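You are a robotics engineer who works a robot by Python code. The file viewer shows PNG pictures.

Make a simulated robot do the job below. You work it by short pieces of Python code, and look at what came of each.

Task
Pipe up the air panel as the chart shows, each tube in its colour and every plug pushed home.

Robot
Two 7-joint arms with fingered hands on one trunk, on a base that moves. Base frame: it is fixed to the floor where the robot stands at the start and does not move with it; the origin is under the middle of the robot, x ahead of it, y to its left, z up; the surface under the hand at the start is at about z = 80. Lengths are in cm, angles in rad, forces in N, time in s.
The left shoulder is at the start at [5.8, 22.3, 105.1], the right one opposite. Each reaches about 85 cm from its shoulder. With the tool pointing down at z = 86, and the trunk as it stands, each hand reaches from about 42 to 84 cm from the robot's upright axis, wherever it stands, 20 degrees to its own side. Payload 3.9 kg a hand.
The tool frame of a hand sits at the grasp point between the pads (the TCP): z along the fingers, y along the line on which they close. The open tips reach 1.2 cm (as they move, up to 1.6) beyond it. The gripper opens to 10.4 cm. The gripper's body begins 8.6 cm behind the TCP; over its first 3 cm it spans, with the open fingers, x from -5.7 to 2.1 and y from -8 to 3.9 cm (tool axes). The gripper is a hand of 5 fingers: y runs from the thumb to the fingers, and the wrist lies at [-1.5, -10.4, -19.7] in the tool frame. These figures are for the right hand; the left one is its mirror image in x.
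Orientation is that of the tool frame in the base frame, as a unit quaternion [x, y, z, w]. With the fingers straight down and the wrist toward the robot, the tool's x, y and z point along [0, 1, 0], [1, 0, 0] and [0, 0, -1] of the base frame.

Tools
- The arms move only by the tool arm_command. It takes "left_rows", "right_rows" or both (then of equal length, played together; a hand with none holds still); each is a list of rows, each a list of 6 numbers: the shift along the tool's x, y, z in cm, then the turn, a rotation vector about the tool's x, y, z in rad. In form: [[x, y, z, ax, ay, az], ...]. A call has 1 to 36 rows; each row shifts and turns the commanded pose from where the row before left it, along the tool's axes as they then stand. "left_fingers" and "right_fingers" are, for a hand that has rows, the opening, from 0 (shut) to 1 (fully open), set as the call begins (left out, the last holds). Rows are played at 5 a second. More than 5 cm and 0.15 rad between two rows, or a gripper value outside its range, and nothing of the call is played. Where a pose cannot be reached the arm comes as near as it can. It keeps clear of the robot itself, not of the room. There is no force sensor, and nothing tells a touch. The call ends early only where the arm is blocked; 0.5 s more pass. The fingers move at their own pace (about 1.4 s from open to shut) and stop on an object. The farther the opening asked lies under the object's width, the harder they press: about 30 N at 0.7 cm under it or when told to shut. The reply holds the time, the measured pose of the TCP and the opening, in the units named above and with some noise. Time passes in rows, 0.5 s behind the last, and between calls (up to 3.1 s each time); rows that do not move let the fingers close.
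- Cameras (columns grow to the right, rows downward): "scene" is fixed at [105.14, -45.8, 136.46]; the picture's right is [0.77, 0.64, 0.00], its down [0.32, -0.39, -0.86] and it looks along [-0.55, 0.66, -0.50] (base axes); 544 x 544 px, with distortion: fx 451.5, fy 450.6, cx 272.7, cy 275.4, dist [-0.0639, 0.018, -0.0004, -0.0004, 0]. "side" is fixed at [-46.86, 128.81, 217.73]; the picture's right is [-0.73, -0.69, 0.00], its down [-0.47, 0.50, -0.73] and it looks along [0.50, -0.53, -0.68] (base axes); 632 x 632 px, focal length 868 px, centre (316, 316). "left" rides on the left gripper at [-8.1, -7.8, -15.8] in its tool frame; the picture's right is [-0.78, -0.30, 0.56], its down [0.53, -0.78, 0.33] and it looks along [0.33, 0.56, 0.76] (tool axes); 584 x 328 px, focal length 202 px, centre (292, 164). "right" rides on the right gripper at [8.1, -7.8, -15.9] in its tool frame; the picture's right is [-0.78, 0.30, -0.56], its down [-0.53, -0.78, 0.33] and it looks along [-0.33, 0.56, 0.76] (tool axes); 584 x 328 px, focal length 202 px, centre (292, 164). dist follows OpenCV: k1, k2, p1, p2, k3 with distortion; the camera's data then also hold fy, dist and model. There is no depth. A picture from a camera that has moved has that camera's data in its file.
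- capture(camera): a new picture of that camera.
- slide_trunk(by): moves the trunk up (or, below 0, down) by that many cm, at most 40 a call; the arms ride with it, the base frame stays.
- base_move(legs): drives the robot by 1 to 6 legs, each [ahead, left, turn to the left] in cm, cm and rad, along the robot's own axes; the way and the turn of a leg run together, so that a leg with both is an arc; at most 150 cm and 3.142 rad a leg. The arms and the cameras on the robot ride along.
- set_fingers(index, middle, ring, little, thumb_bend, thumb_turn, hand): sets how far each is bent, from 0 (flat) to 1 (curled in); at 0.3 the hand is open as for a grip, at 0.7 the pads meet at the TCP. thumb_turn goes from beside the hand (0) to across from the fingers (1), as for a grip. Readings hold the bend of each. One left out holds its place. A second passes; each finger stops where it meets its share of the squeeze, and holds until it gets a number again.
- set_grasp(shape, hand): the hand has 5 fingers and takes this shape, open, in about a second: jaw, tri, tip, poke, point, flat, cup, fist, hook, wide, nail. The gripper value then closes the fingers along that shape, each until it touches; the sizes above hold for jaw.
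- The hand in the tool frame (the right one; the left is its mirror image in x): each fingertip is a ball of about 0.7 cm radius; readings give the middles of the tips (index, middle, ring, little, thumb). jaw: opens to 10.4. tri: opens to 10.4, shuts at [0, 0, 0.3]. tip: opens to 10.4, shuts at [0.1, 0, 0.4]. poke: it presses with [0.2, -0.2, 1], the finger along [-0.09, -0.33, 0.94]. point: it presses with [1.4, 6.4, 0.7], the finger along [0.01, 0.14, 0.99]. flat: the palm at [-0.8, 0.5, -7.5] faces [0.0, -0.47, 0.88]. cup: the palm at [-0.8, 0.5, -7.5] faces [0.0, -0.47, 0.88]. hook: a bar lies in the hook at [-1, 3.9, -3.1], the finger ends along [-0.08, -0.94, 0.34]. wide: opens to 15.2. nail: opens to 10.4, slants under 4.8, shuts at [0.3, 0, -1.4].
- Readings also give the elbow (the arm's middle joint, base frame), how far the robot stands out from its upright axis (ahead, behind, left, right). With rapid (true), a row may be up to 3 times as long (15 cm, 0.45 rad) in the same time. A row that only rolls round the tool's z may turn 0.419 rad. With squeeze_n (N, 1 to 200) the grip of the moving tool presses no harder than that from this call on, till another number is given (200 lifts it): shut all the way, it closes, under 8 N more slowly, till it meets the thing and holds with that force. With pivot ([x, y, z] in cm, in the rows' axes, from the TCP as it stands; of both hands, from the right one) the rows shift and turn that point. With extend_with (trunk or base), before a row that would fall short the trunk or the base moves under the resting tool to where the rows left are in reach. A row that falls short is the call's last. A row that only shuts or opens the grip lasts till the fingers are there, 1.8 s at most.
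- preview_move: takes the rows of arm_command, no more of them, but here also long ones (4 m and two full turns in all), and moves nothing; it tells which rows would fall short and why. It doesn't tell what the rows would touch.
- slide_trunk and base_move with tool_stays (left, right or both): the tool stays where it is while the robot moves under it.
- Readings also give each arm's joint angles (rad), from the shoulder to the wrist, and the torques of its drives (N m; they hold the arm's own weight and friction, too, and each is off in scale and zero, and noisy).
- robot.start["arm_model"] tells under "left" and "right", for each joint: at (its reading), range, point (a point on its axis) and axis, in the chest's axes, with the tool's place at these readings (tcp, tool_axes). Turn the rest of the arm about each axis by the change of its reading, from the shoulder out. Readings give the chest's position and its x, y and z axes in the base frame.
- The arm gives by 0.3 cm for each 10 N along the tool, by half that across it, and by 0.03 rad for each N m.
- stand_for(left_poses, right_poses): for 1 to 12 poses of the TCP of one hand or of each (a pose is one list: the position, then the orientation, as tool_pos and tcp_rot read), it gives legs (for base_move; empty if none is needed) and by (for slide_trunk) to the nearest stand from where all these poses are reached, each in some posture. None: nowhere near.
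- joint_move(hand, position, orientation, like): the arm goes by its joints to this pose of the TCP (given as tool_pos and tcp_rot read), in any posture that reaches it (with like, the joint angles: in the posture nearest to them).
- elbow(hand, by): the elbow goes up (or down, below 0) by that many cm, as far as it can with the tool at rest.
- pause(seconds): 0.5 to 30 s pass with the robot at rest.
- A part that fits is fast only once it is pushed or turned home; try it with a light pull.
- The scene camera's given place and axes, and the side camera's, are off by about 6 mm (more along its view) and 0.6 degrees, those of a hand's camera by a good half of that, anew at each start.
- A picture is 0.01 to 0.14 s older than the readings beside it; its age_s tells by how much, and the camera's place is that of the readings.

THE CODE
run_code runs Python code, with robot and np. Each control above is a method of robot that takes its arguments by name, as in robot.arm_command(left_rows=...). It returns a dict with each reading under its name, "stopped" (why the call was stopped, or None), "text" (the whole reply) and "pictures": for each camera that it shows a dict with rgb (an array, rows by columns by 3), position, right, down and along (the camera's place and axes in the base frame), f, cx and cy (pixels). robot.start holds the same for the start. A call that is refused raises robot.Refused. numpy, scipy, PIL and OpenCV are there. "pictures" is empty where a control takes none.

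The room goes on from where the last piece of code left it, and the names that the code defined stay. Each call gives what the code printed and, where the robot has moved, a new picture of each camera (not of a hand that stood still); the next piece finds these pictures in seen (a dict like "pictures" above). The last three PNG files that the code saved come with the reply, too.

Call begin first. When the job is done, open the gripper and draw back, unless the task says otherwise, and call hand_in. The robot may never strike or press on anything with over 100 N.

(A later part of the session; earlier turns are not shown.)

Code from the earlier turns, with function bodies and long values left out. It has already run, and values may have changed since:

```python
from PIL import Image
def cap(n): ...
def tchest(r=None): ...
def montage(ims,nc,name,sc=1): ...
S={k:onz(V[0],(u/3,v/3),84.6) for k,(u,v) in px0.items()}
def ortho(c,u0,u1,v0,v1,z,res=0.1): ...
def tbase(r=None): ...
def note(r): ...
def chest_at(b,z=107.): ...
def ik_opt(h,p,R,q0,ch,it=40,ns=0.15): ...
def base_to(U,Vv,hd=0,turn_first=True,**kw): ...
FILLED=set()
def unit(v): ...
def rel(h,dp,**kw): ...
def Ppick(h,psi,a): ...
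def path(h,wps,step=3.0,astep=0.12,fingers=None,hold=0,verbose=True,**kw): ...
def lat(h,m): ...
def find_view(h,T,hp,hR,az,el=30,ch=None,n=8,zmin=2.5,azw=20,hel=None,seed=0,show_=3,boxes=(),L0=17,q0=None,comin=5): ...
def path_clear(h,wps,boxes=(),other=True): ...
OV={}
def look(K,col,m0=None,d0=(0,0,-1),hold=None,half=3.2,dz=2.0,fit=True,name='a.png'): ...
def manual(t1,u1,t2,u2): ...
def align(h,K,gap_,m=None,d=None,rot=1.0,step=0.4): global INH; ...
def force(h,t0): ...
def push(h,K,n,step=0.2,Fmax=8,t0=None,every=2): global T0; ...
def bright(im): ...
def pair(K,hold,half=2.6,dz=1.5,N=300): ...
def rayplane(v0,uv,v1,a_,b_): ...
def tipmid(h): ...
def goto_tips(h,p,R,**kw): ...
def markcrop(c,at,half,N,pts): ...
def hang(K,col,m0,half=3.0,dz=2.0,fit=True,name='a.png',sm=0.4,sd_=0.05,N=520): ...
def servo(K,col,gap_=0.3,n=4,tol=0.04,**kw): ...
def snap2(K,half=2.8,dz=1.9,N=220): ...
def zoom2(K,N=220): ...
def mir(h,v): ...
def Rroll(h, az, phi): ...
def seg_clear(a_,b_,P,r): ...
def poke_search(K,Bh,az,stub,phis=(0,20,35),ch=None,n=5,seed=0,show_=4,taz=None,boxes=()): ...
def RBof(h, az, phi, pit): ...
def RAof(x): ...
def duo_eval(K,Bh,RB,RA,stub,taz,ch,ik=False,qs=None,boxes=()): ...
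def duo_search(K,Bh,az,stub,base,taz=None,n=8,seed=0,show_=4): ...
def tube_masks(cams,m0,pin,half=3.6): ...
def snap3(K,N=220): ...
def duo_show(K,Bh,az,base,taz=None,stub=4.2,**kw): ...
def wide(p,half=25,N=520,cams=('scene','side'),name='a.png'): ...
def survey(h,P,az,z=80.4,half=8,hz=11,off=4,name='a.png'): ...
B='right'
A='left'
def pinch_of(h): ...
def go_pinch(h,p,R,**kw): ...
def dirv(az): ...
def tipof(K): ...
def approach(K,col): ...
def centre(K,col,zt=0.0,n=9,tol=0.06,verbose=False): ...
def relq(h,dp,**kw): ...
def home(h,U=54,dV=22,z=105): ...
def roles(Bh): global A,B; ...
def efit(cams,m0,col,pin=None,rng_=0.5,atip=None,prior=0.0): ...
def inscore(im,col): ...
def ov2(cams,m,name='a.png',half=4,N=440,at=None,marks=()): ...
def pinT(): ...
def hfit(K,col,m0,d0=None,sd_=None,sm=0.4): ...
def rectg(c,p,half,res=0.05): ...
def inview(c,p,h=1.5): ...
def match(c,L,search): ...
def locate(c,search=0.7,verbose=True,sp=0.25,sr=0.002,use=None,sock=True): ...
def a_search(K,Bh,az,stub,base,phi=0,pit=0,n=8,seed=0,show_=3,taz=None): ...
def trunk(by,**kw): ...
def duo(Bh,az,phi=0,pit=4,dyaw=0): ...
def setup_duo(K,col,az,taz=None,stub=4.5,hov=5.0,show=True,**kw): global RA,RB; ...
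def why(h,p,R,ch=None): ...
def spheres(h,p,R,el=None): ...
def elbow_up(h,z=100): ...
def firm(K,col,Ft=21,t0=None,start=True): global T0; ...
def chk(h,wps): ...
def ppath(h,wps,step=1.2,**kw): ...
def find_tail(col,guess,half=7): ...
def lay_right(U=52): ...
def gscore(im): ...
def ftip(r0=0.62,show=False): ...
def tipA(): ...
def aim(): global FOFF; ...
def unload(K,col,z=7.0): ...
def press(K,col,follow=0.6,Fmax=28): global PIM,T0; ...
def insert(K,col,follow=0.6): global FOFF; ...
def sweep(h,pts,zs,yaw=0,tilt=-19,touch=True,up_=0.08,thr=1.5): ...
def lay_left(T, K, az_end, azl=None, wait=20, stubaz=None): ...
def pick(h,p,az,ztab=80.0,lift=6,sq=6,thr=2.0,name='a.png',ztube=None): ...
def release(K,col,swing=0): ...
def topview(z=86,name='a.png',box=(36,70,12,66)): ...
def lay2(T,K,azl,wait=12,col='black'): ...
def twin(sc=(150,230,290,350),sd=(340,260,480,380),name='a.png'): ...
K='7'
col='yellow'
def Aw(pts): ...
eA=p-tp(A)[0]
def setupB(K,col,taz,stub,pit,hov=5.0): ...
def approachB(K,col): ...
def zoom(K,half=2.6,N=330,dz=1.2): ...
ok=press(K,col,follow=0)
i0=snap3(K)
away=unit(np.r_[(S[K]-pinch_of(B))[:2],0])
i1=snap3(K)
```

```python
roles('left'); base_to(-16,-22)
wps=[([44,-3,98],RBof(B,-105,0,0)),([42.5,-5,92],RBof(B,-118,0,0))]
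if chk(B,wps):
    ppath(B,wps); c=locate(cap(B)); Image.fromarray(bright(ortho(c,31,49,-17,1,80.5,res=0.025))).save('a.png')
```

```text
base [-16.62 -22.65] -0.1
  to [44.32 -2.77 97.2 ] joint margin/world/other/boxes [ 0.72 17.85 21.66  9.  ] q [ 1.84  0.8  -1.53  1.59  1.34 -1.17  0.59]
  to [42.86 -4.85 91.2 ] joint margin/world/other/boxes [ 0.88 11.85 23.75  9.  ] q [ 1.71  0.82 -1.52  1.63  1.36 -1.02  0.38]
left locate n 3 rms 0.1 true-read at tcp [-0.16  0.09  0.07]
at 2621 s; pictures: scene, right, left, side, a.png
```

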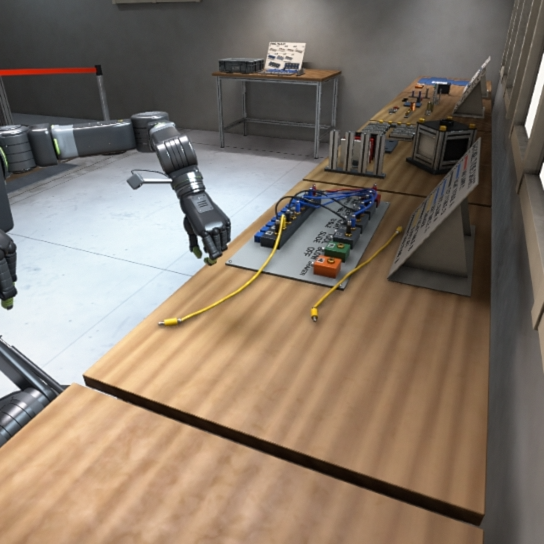

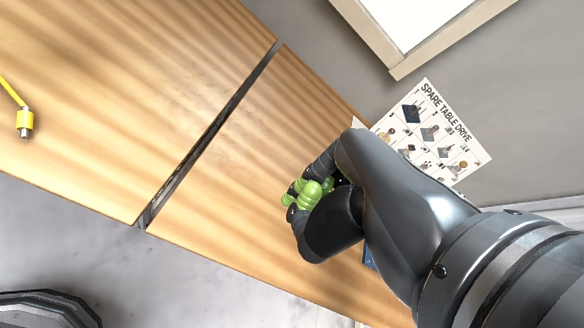

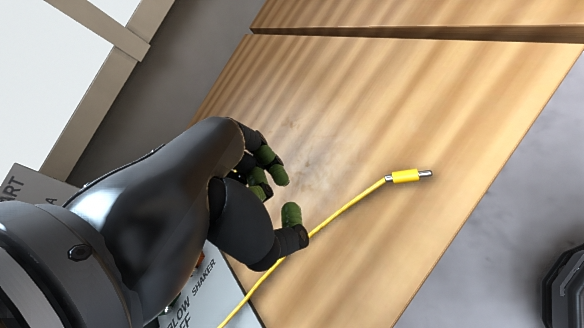

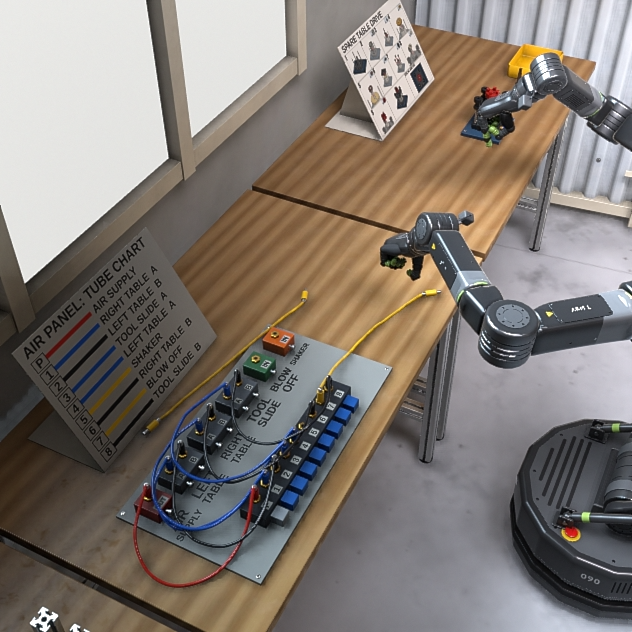

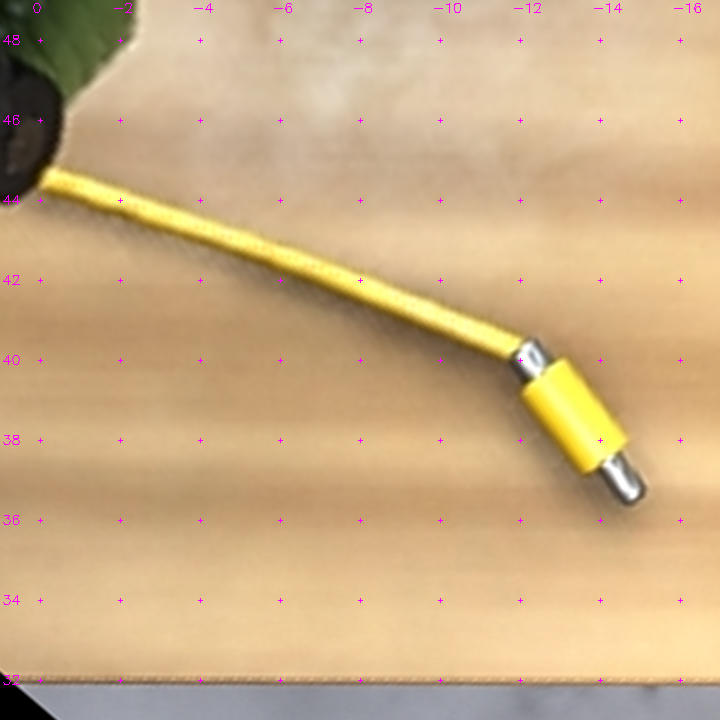

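```python
ok=pick('left',[41.95,-7.9],-111,ztab=80.05,name='b.png'); print(ok,pinch_of(B))
```

```text
touch True [ 0.02 -0.19 -0.02]
True [41.73 -7.65 85.76]
at 2632 s; pictures: scene, left, side, b.png
```

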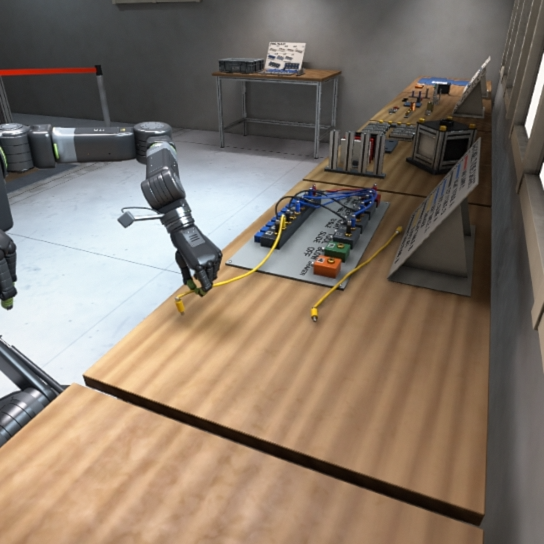

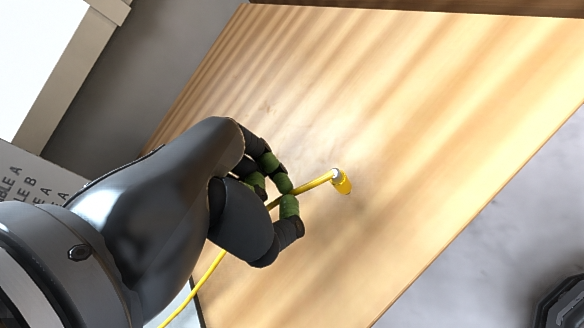

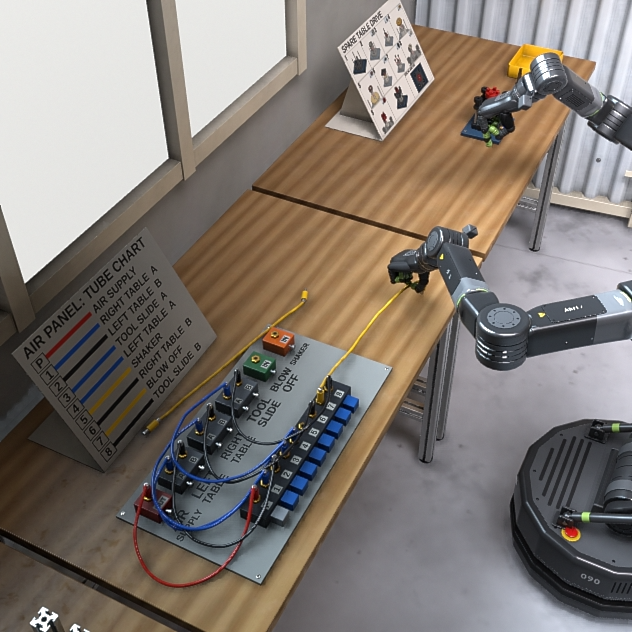

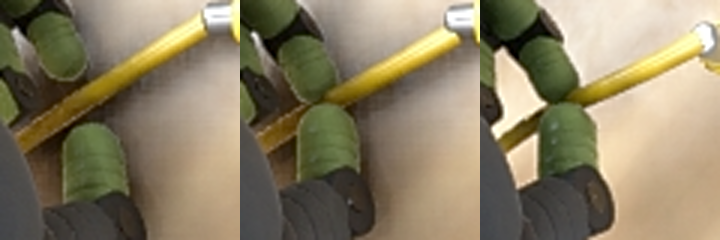

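```python
K='BL'; col='yellow'
ppath(B,[([43.5,-5.5,94],RBof(B,-105,4,0)),([45.5,-2,104],RBof(B,-92,6,0))])
base_to(-9,-8); print(pinch_of(B))
base_to(-2,8); print(pinch_of(B))
base_to(-1,26,tool_stays='left'); print(pinch_of(B))
for az,pit in ((-80,0),(-80,-3),(-90,0)): duo_show(K,'left',az,(-1,26,0),taz=az-8,stub=4.5,pit=pit)
twin((230,140,400,286),(170,330,380,510))
```

```text
base [-9.18 -8.44] -0.1
[ 53.1   12.05 104.15]
base [-1.9   8.15] -0.3
[ 60.16  28.3  104.1 ]
base [-1.05 25.54] 0.0
[ 60.13  28.35 104.07]
BL -80 (-1, 26, 0) {'mA': 0.6, 'mB': 0.7, 'ez': 99.0, 'tilt': 16.2, 'co': 1.8, 'cw': 2.2, 'vb': 1.2, 'va': 5.4, 'daz': 20.4, 'elA': 35.8, 'elB': 66.1, 'J': 14.8} [ 1.34  0.3  -1.09  0.83  2.26 -1.01 -1.2 ] [ 1.73  0.31 -1.68  1.34  1.01 -1.27  1.32]
BL -80 (-1, 26, 0) {'mA': 0.6, 'mB': 0.7, 'ez': 99.0, 'tilt': 16.5, 'co': 1.4, 'cw': 2.3, 'vb': 1.3, 'va': 5.4, 'daz': 16.6, 'elA': 35.7, 'elB': 64.6, 'J': 18.5} [ 1.34  0.28 -1.06  0.79  2.25 -1.05 -1.22] [ 1.74  0.28 -1.7   1.31  1.01 -1.31  1.3 ]
BL -90 (-1, 26, 0) {'mA': 0.6, 'mB': 0.7, 'ez': 99.3, 'tilt': 16.2, 'co': 1.8, 'cw': 2.6, 'vb': 1.2, 'va': 5.4, 'daz': 20.4, 'elA': 35.8, 'elB': 66.1, 'J': 11.7} [ 1.35  0.43 -1.23  1.1   2.26 -0.69 -1.02] [ 1.7   0.34 -1.64  1.32  1.03 -1.18  1.11]
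at 2647 s; pictures: scene, right, left, side, a.png
```

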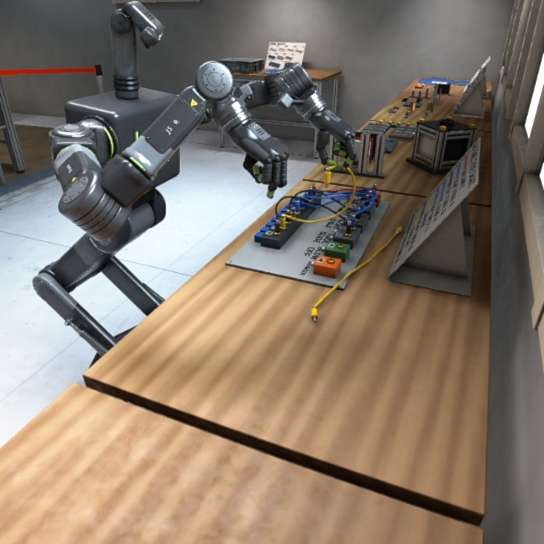

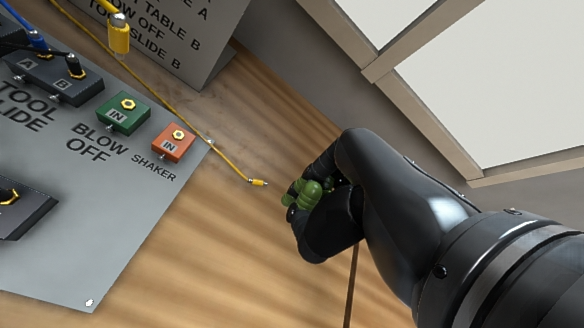

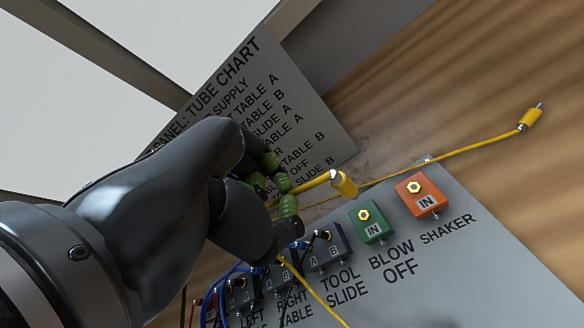

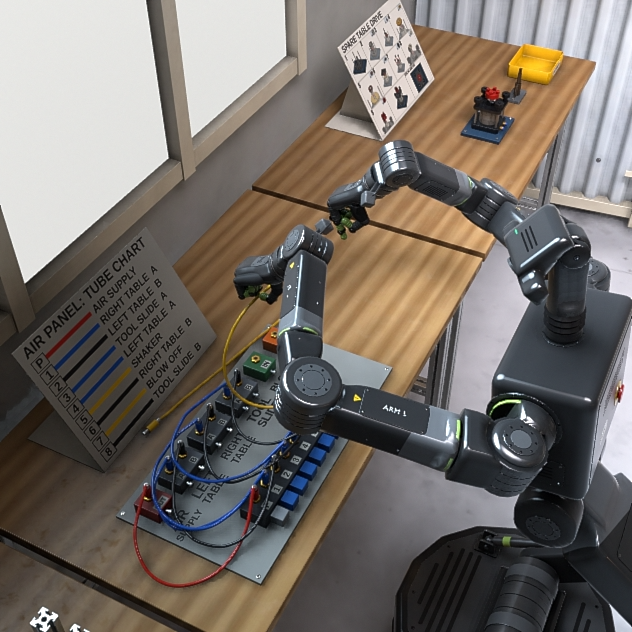

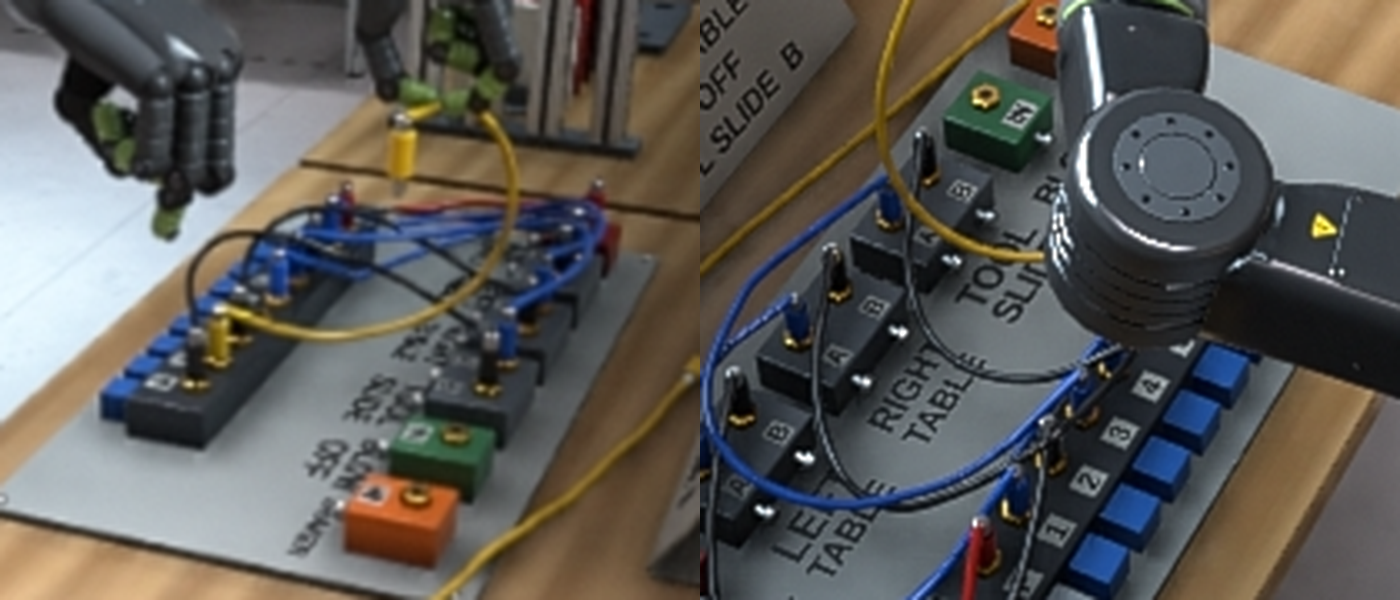

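```python
print(setup_duo(K,col,-82,taz=-90,stub=4.5,pit=0)); twin((230,140,400,286),(170,330,380,510),name='b.png')
```

```text
to [ 64.31  17.92 100.52] joint margin/world/other/boxes [ 0.65 14.94  6.32  9.  ] q [ 1.45  0.43 -0.9   0.88  2.14 -1.2  -1.  ]
  to [63.62 22.87 95.52] joint margin/world/other/boxes [0.67 9.94 5.36 9.  ] q [ 1.39  0.4  -1.02  0.95  2.19 -1.04 -1.04]
fit-prior [0.16 0.06 0.37] tip [0.11 0.23 5.39] score 0.47 hinge-pinch [ 0.16 -4.49  0.61] n [20, 15]
True
at 2658 s; pictures: scene, right, left, side, a.png, b.png
```

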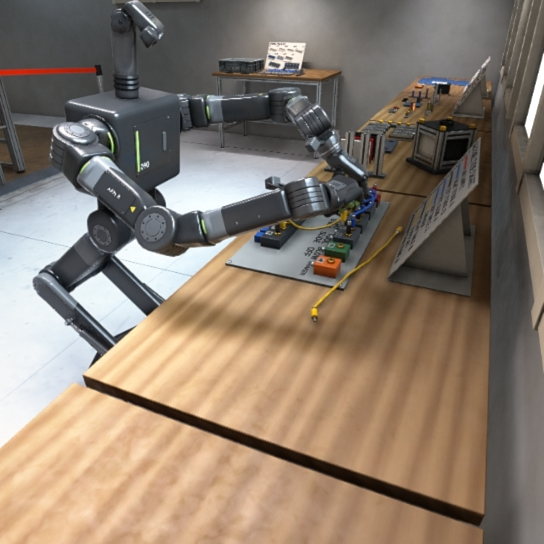

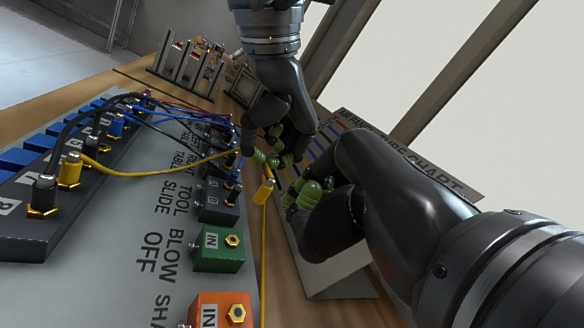

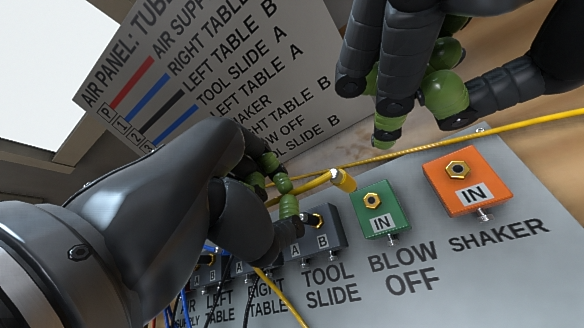

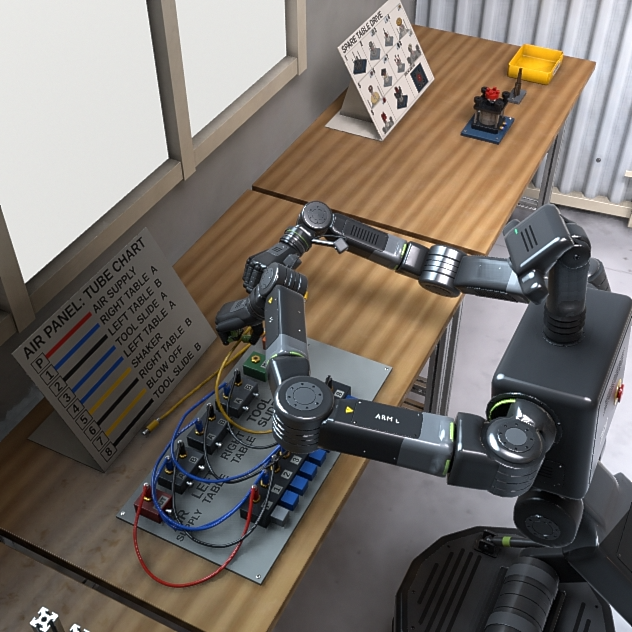

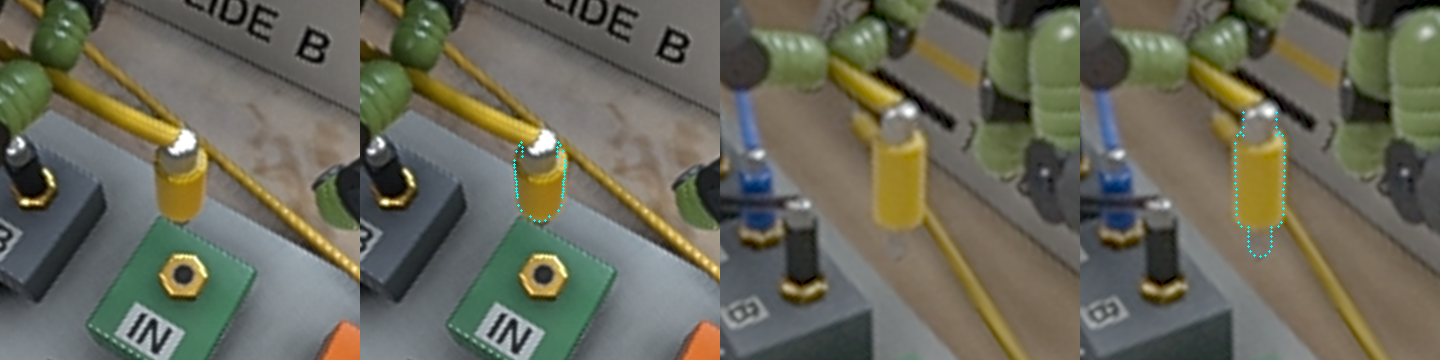

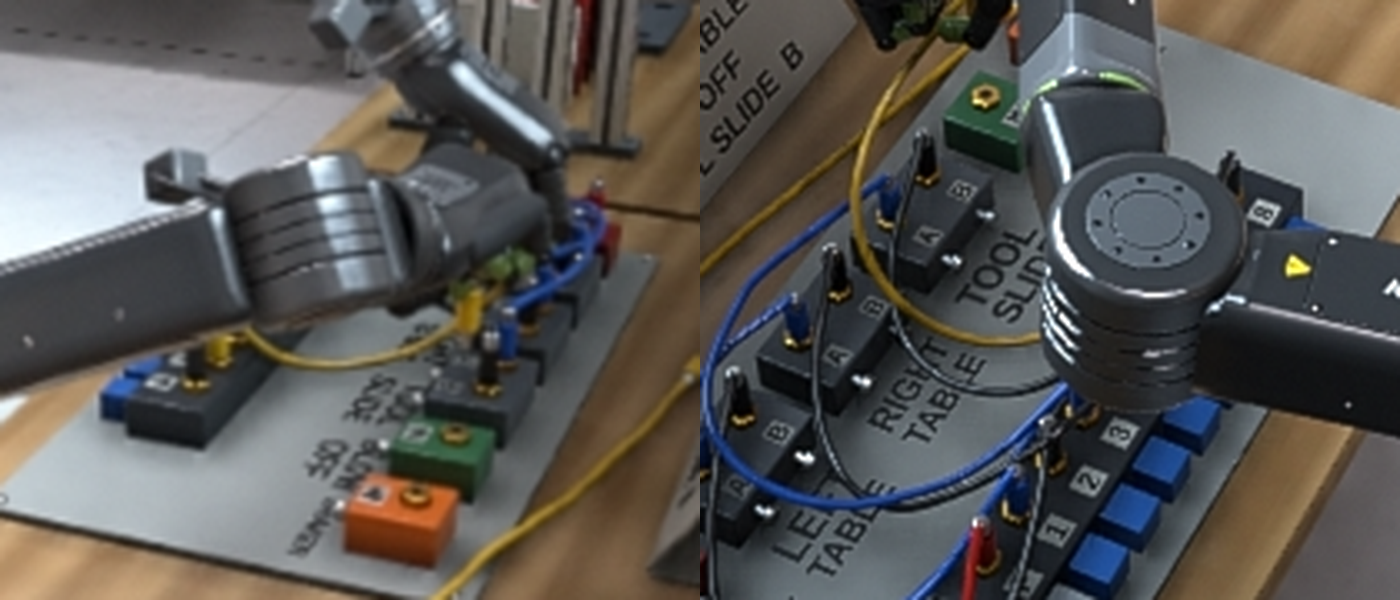

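```python
ok=insert(K,col,follow=0); print(ok)
```

```text
elbow [ 32.96  -8.49 100.99] [-0.04  0.06  0.31]
hover tip [-0.1   0.04  0.58] A [-0.16  0.19  6.85]
centred [ 0.04  0.02 -0.05] after 3
finger offset [-0.  -0.1  0.1] score 2.2
finger offset [0.05 0.1  0.1 ] score 2.1
start tip [ 0.04  0.   -0.21] A [0.06 0.2  5.61]
F,tip z,A z: [(1.0, -0.37, 5.49), (1.9, -0.33, 5.51), (3.5, -0.59, 5.2), (5.4, -0.61, 4.93), (5.2, -1.03, 4.78), (6.9, -1.07, 4.58), (9.5, -0.99, 4.7), (11.9, -1.13, 4.49), (13.7, -1.39, 4.41), (14.3, -1.35, 4.11), (15.5, -1.51, 4.07), (16.8, -1.49, 3.98), (19.5, -1.49, 3.78)]
home True free tip [-0.13 -0.03 -1.59]
True
at 2681 s; pictures: scene, right, left, side, a.png
```

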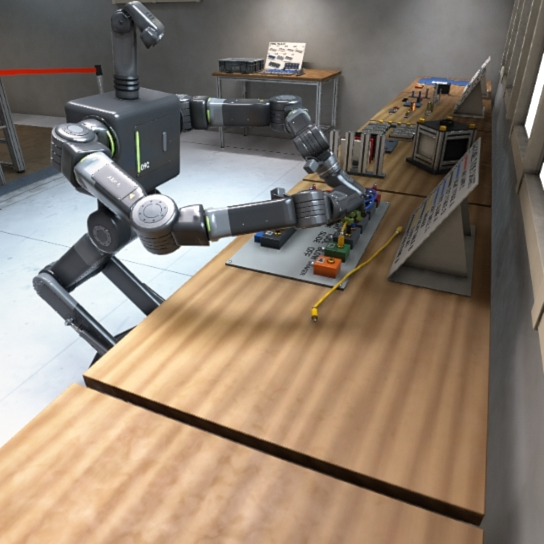

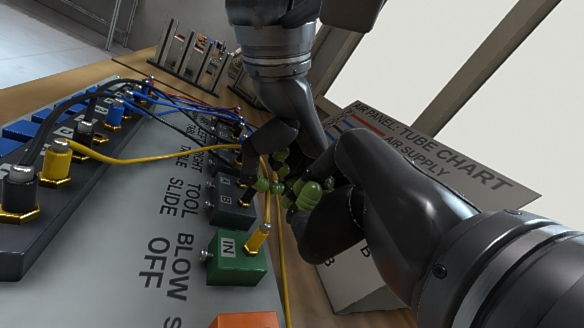

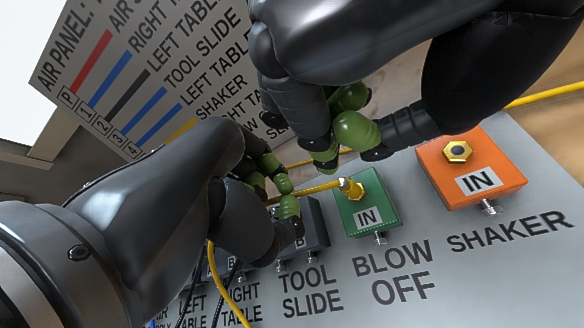

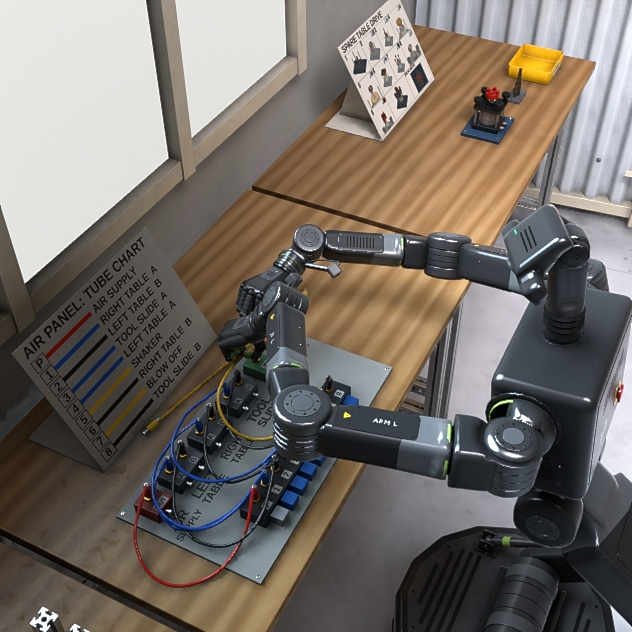

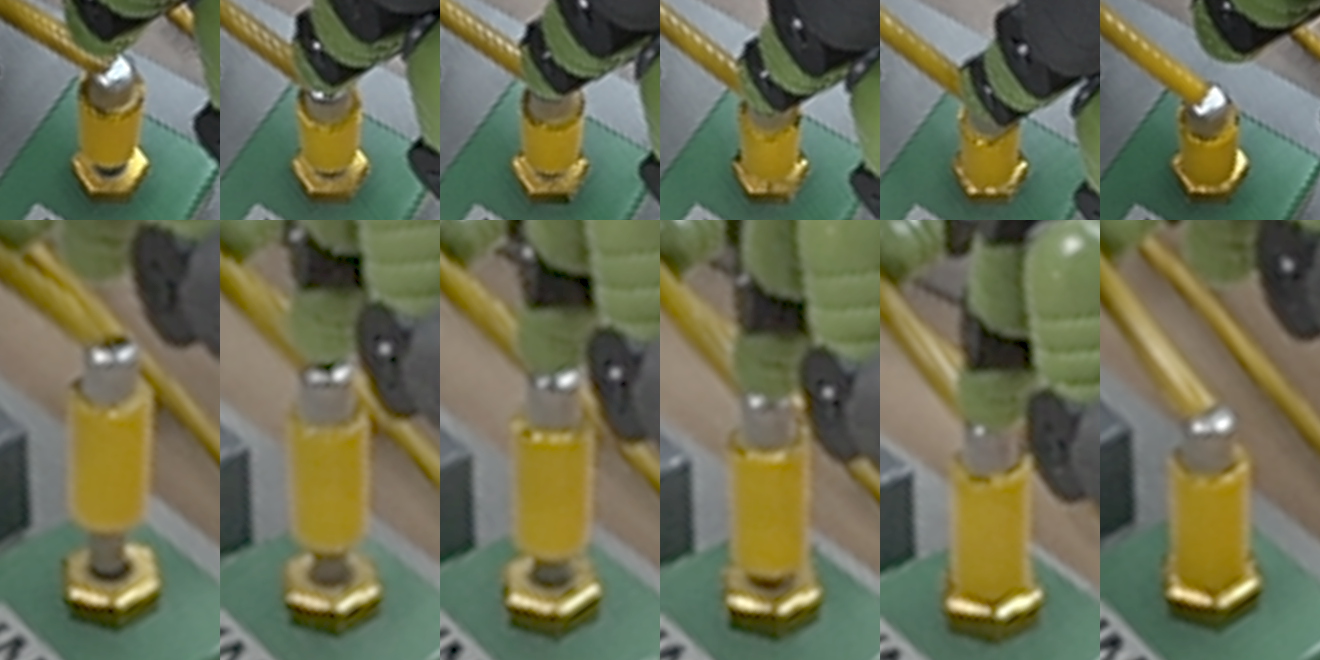

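```python
OV['m']=S[K]+[0,0,1.3]; release(K,col); home('right',U=54); 
c=locate(cap('left')); Image.fromarray(bright(ortho(c,56,76,-4,16,80.5,res=0.028))).save('a.png')
home('left',U=54)
for b in [(0,25,0),(0,15,0),(0,5,0),(0,-5,0),(0,10,0.5),(0,0,0.5)]:
    ch=chest_at(b,109.4); out=[]
    for az in (200,215,230,245):
        R=Ppick('right',az,90); p=np.array([64.5,7,80.7])-R@mir('right',[0.27,-0.05,-1.42]); q=np.array([1.63,0.75,-1.43,1.42,2.03,-1.28,-0.96])
        q,mg,el=ik_opt('right',p,R,q,ch,it=40); out.append((az,round(float(mg),2),round(float(el[2]),0)))
    print(b,out)
```

```text
tug: tip [-0.18 -0.06 -1.46] before -1.3
left locate n 22 rms 0.07 true-read at tcp [ 0.01  0.09 -0.04]
(0, 25, 0) [(200, -0.17, 103.0), (215, -0.26, 104.0), (230, -0.33, 105.0), (245, -0.38, 106.0)]
(0, 15, 0) [(200, -0.18, 103.0), (215, -0.28, 104.0), (230, -0.36, 105.0), (245, -0.42, 106.0)]
(0, 5, 0) [(200, -0.25, 103.0), (215, -0.35, 103.0), (230, -0.44, 104.0), (245, -0.52, 105.0)]
(0, -5, 0) [(200, -0.4, 102.0), (215, -0.5, 103.0), (230, -0.59, 104.0), (245, -0.67, 105.0)]
(0, 10, 0.5) [(200, -0.2, 103.0), (215, -0.3, 103.0), (230, -0.38, 104.0), (245, -0.45, 105.0)]
(0, 0, 0.5) [(200, -0.31, 103.0), (215, -0.41, 103.0), (230, -0.5, 104.0), (245, -0.58, 105.0)]
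at 2695 s; pictures: scene, right, left, side, a.png
```

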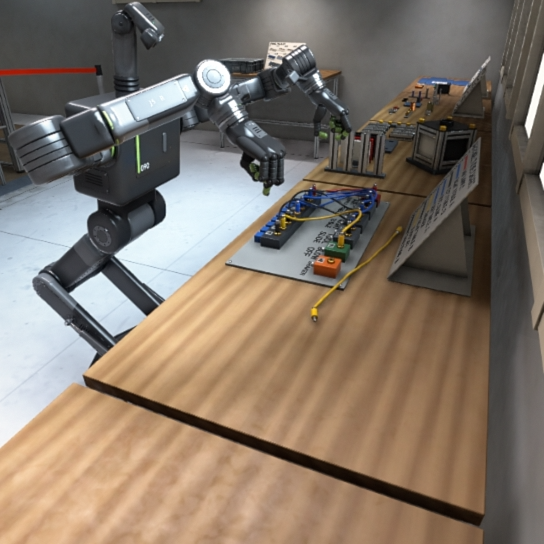

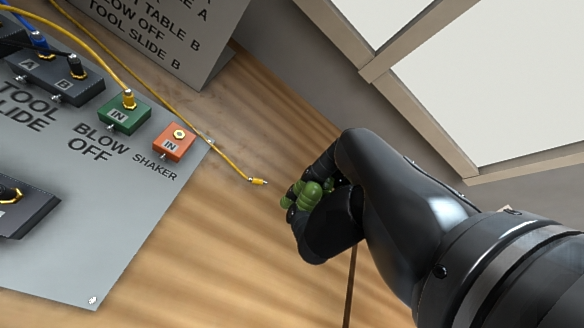

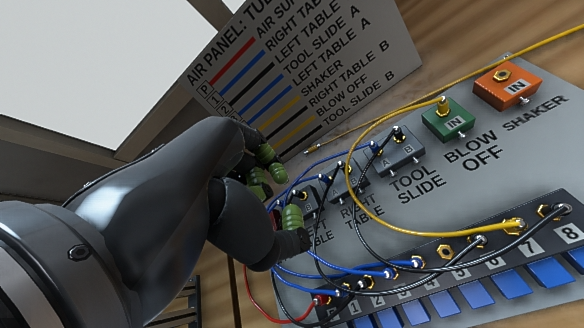

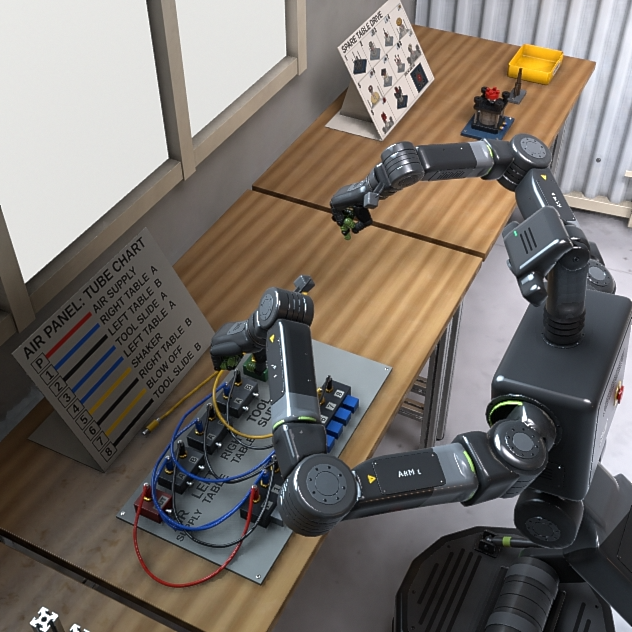

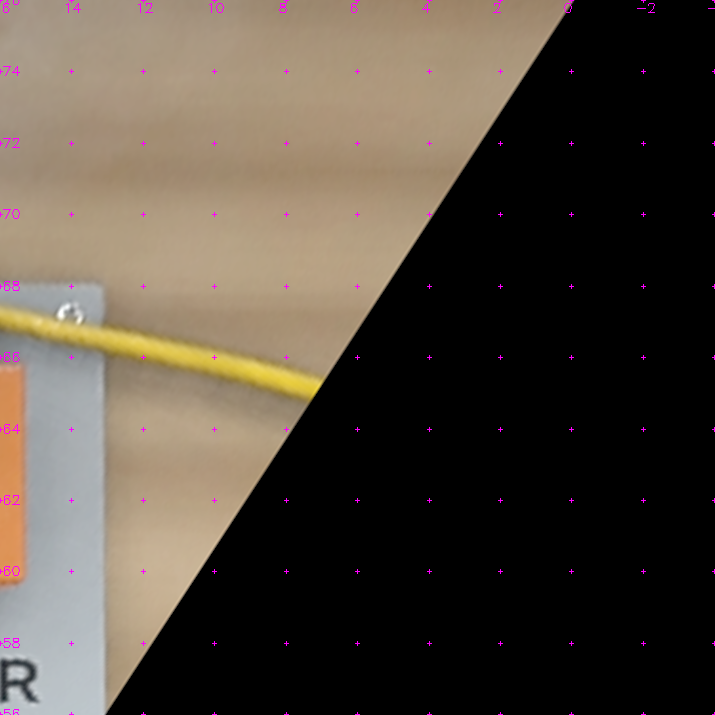

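```python
base_to(0,-12); survey('left',[64.5,5],-104,z=80.5,half=9)
```

```text
base [  0.22 -11.55] -0.2
left locate n 2 rms 0.03 true-read at tcp [-0.01  0.14  0.04]
at 2700 s; pictures: scene, right, left, side, a.png
```

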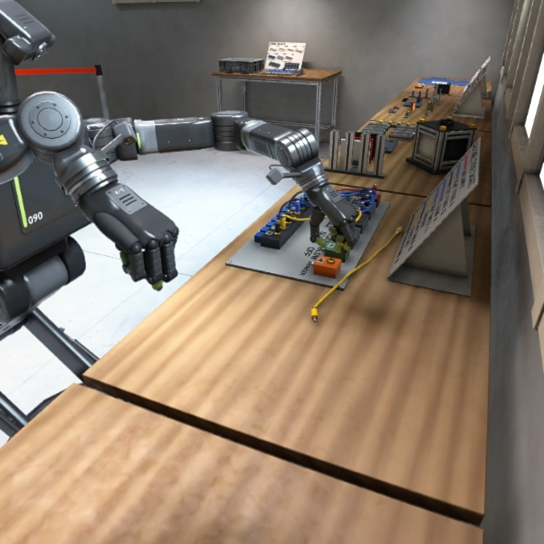

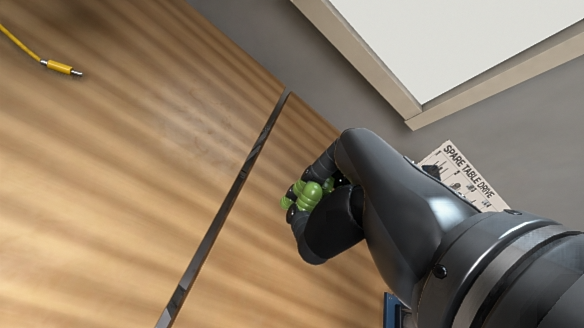

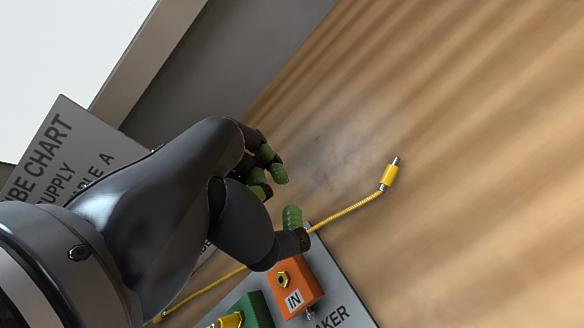

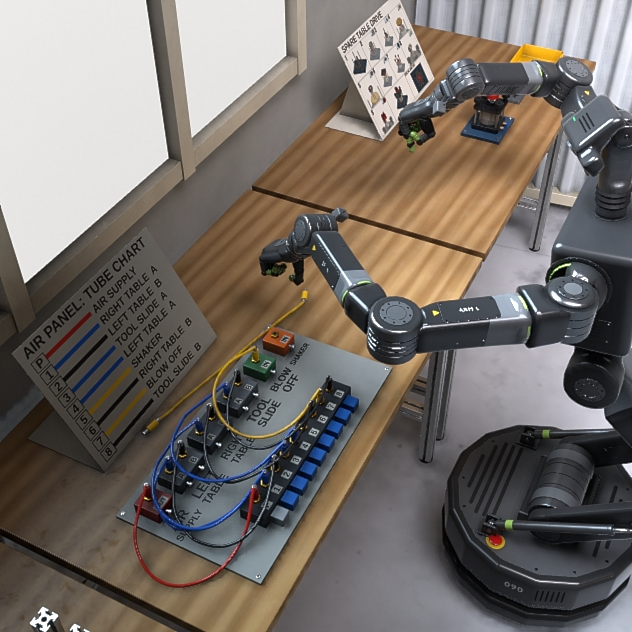

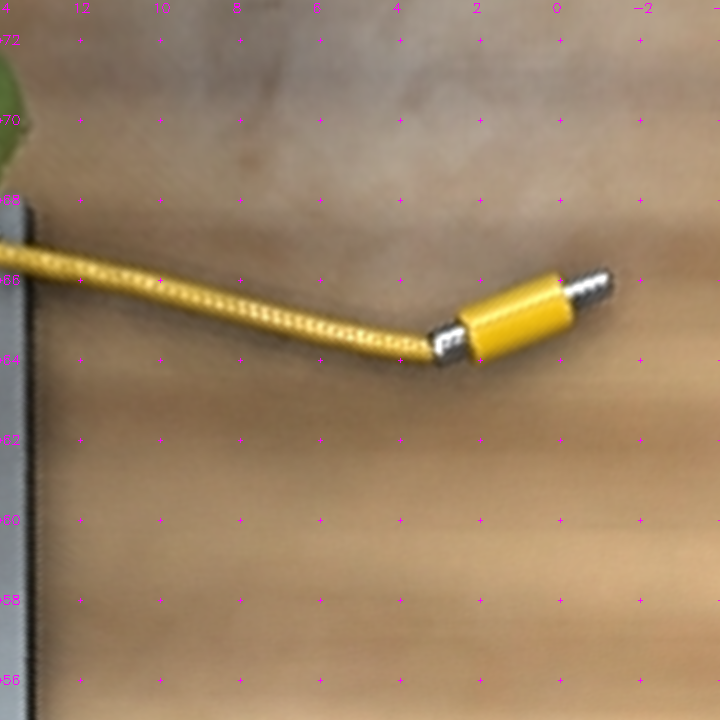

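```python
ok=pick('left',[64.75,6.1],-101,ztab=80.05,name='b.png'); print(ok,pinch_of(B))
```

```text
touch True [ 0.09 -0.05  0.15]
True [64.53  6.08 85.75]
at 2711 s; pictures: scene, left, side, b.png
```

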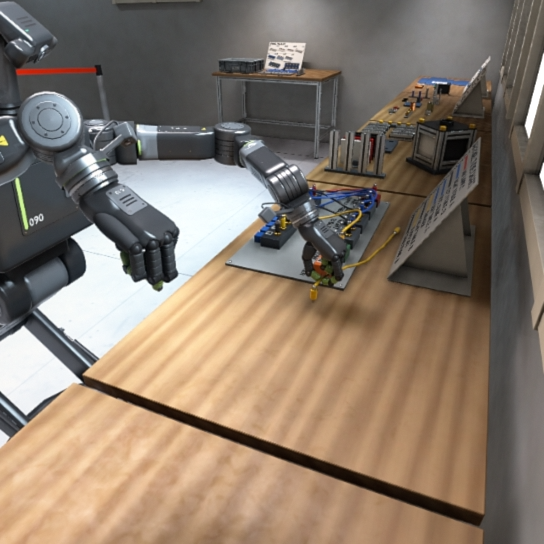

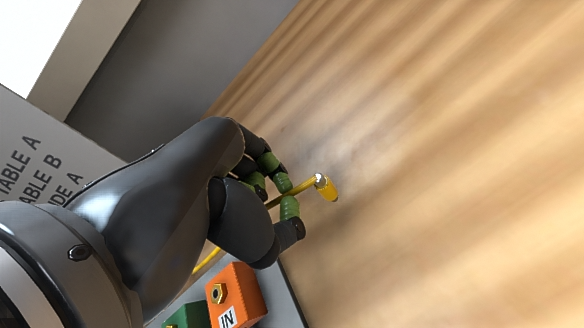

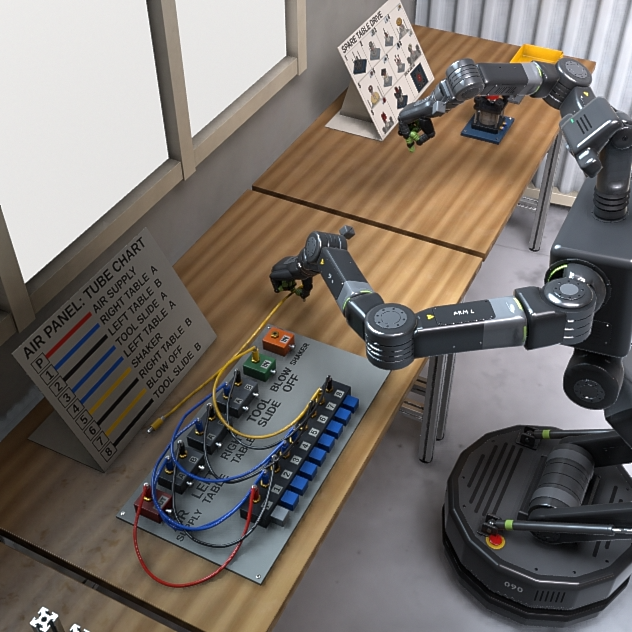

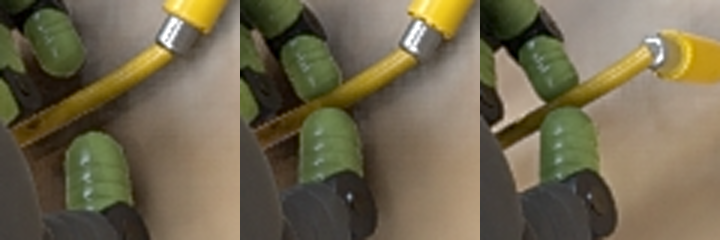

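```python
ppath(B,[([66,4,96],RBof(B,-98,8,0)),([65.5,1,110],RBof(B,-95,18,0))],step=0.8)
base_to(0,-22); print(pinch_of(B)); a=cap('scene')['rgb']
trunk(17); print(pinch_of(B),tchest()[0])
ppath(B,[([53,-3,131],RBof(B,-92,14,0))],step=0.6); Image.fromarray(a).save('a.png')
```

```text
base [  0.11 -22.46] 0.2
[ 65.2   -9.61 109.85]
chest z 126.5
[ 65.46  -9.59 126.86] [ -2.68 -22.4  126.48]
at 2738 s; pictures: scene, right, left, side, a.png
```

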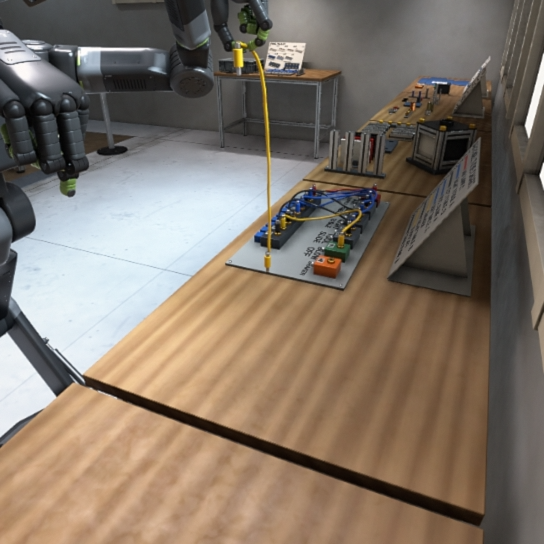

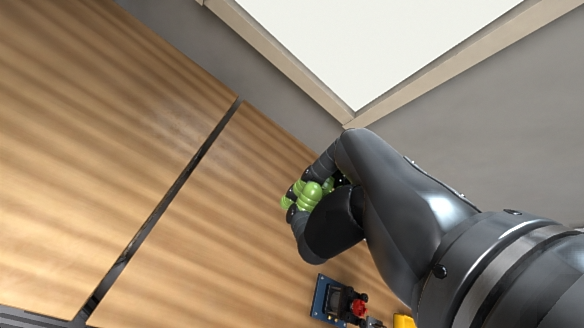

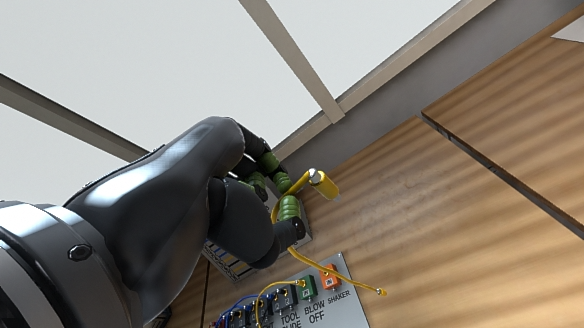

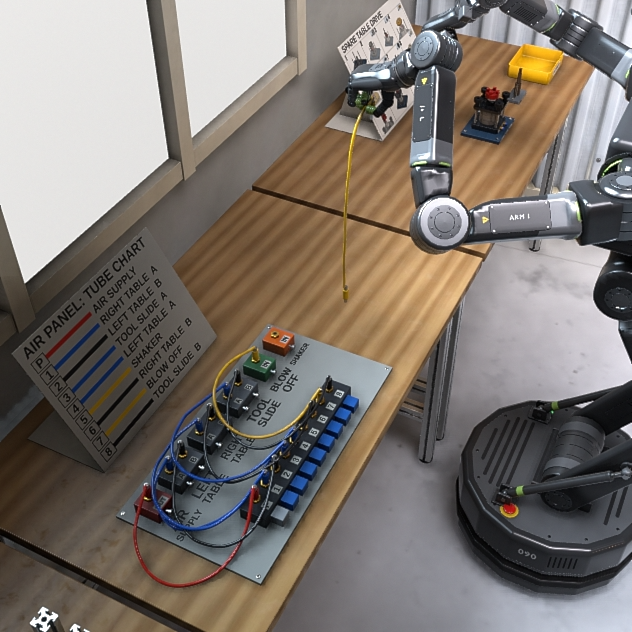

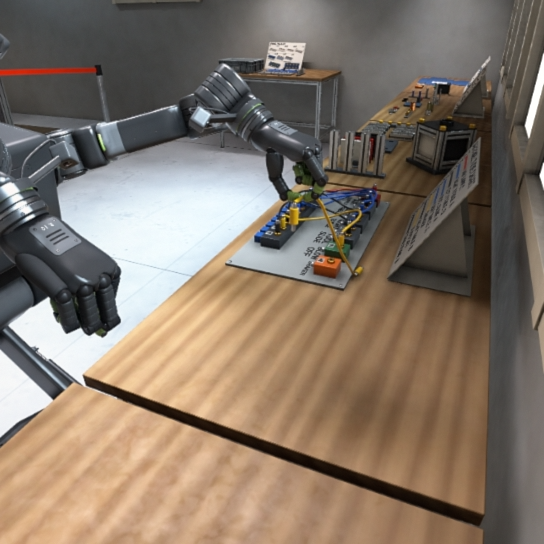

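```python
base_to(0,-10); base_to(0,1); note(robot.pause(seconds=15)); print(pinch_of(B)); ims=[cap('side')['rgb'][230:480,230:480]]
p0=pinch_of(B); TV=p0[1]+6; U=52.5
trunk(-4); ppath(B,[([U,TV-13,126],RBof(B,-90,12,0))],step=0.6)
trunk(-4.5); b=tbase(); base_to(0,b[1]-9); print(pinch_of(B)); ims.append(cap('side')['rgb'][230:480,230:480])
trunk(-4); ppath(B,[([U,TV-28,116],RBof(B,-90,8,0))],step=0.6)
trunk(109.4-tchest()[0][2]); b=tbase(); base_to(-3,b[1]-8); print(pinch_of(B)); ims.append(cap('side')['rgb'][230:480,230:480])
base_to(-5,-30,tool_stays='left')
ppath(B,[([U,TV-39,105],RBof(B,-90,4,0)),([U,TV-44,95],RBof(B,-90,0,0)),([U,TV-46.5,87],RBof(B,-90,0,0))],step=0.8); print(pinch_of(B)); ims.append(cap('side')['rgb'][230:480,230:480])
Image.fromarray(np.hstack(ims)).save('a.png')
```

```text
base [-0.11 -9.39] 0.1
base [0.13 0.88] 0.0
[ 52.74  20.38 131.15]
chest z 122.7
chest z 117.5
base [ 0.01 -7.7 ] 0.1
[ 52.56   4.37 121.48]
chest z 113.6
chest z 109.6
base [ -3.24 -15.87] 0.2
[ 49.48  -9.68 111.99]
base [ -4.77 -29.98] 0.0
[ 52.5  -20.12  87.  ]
at 2796 s; pictures: scene, right, left, side, a.png
```

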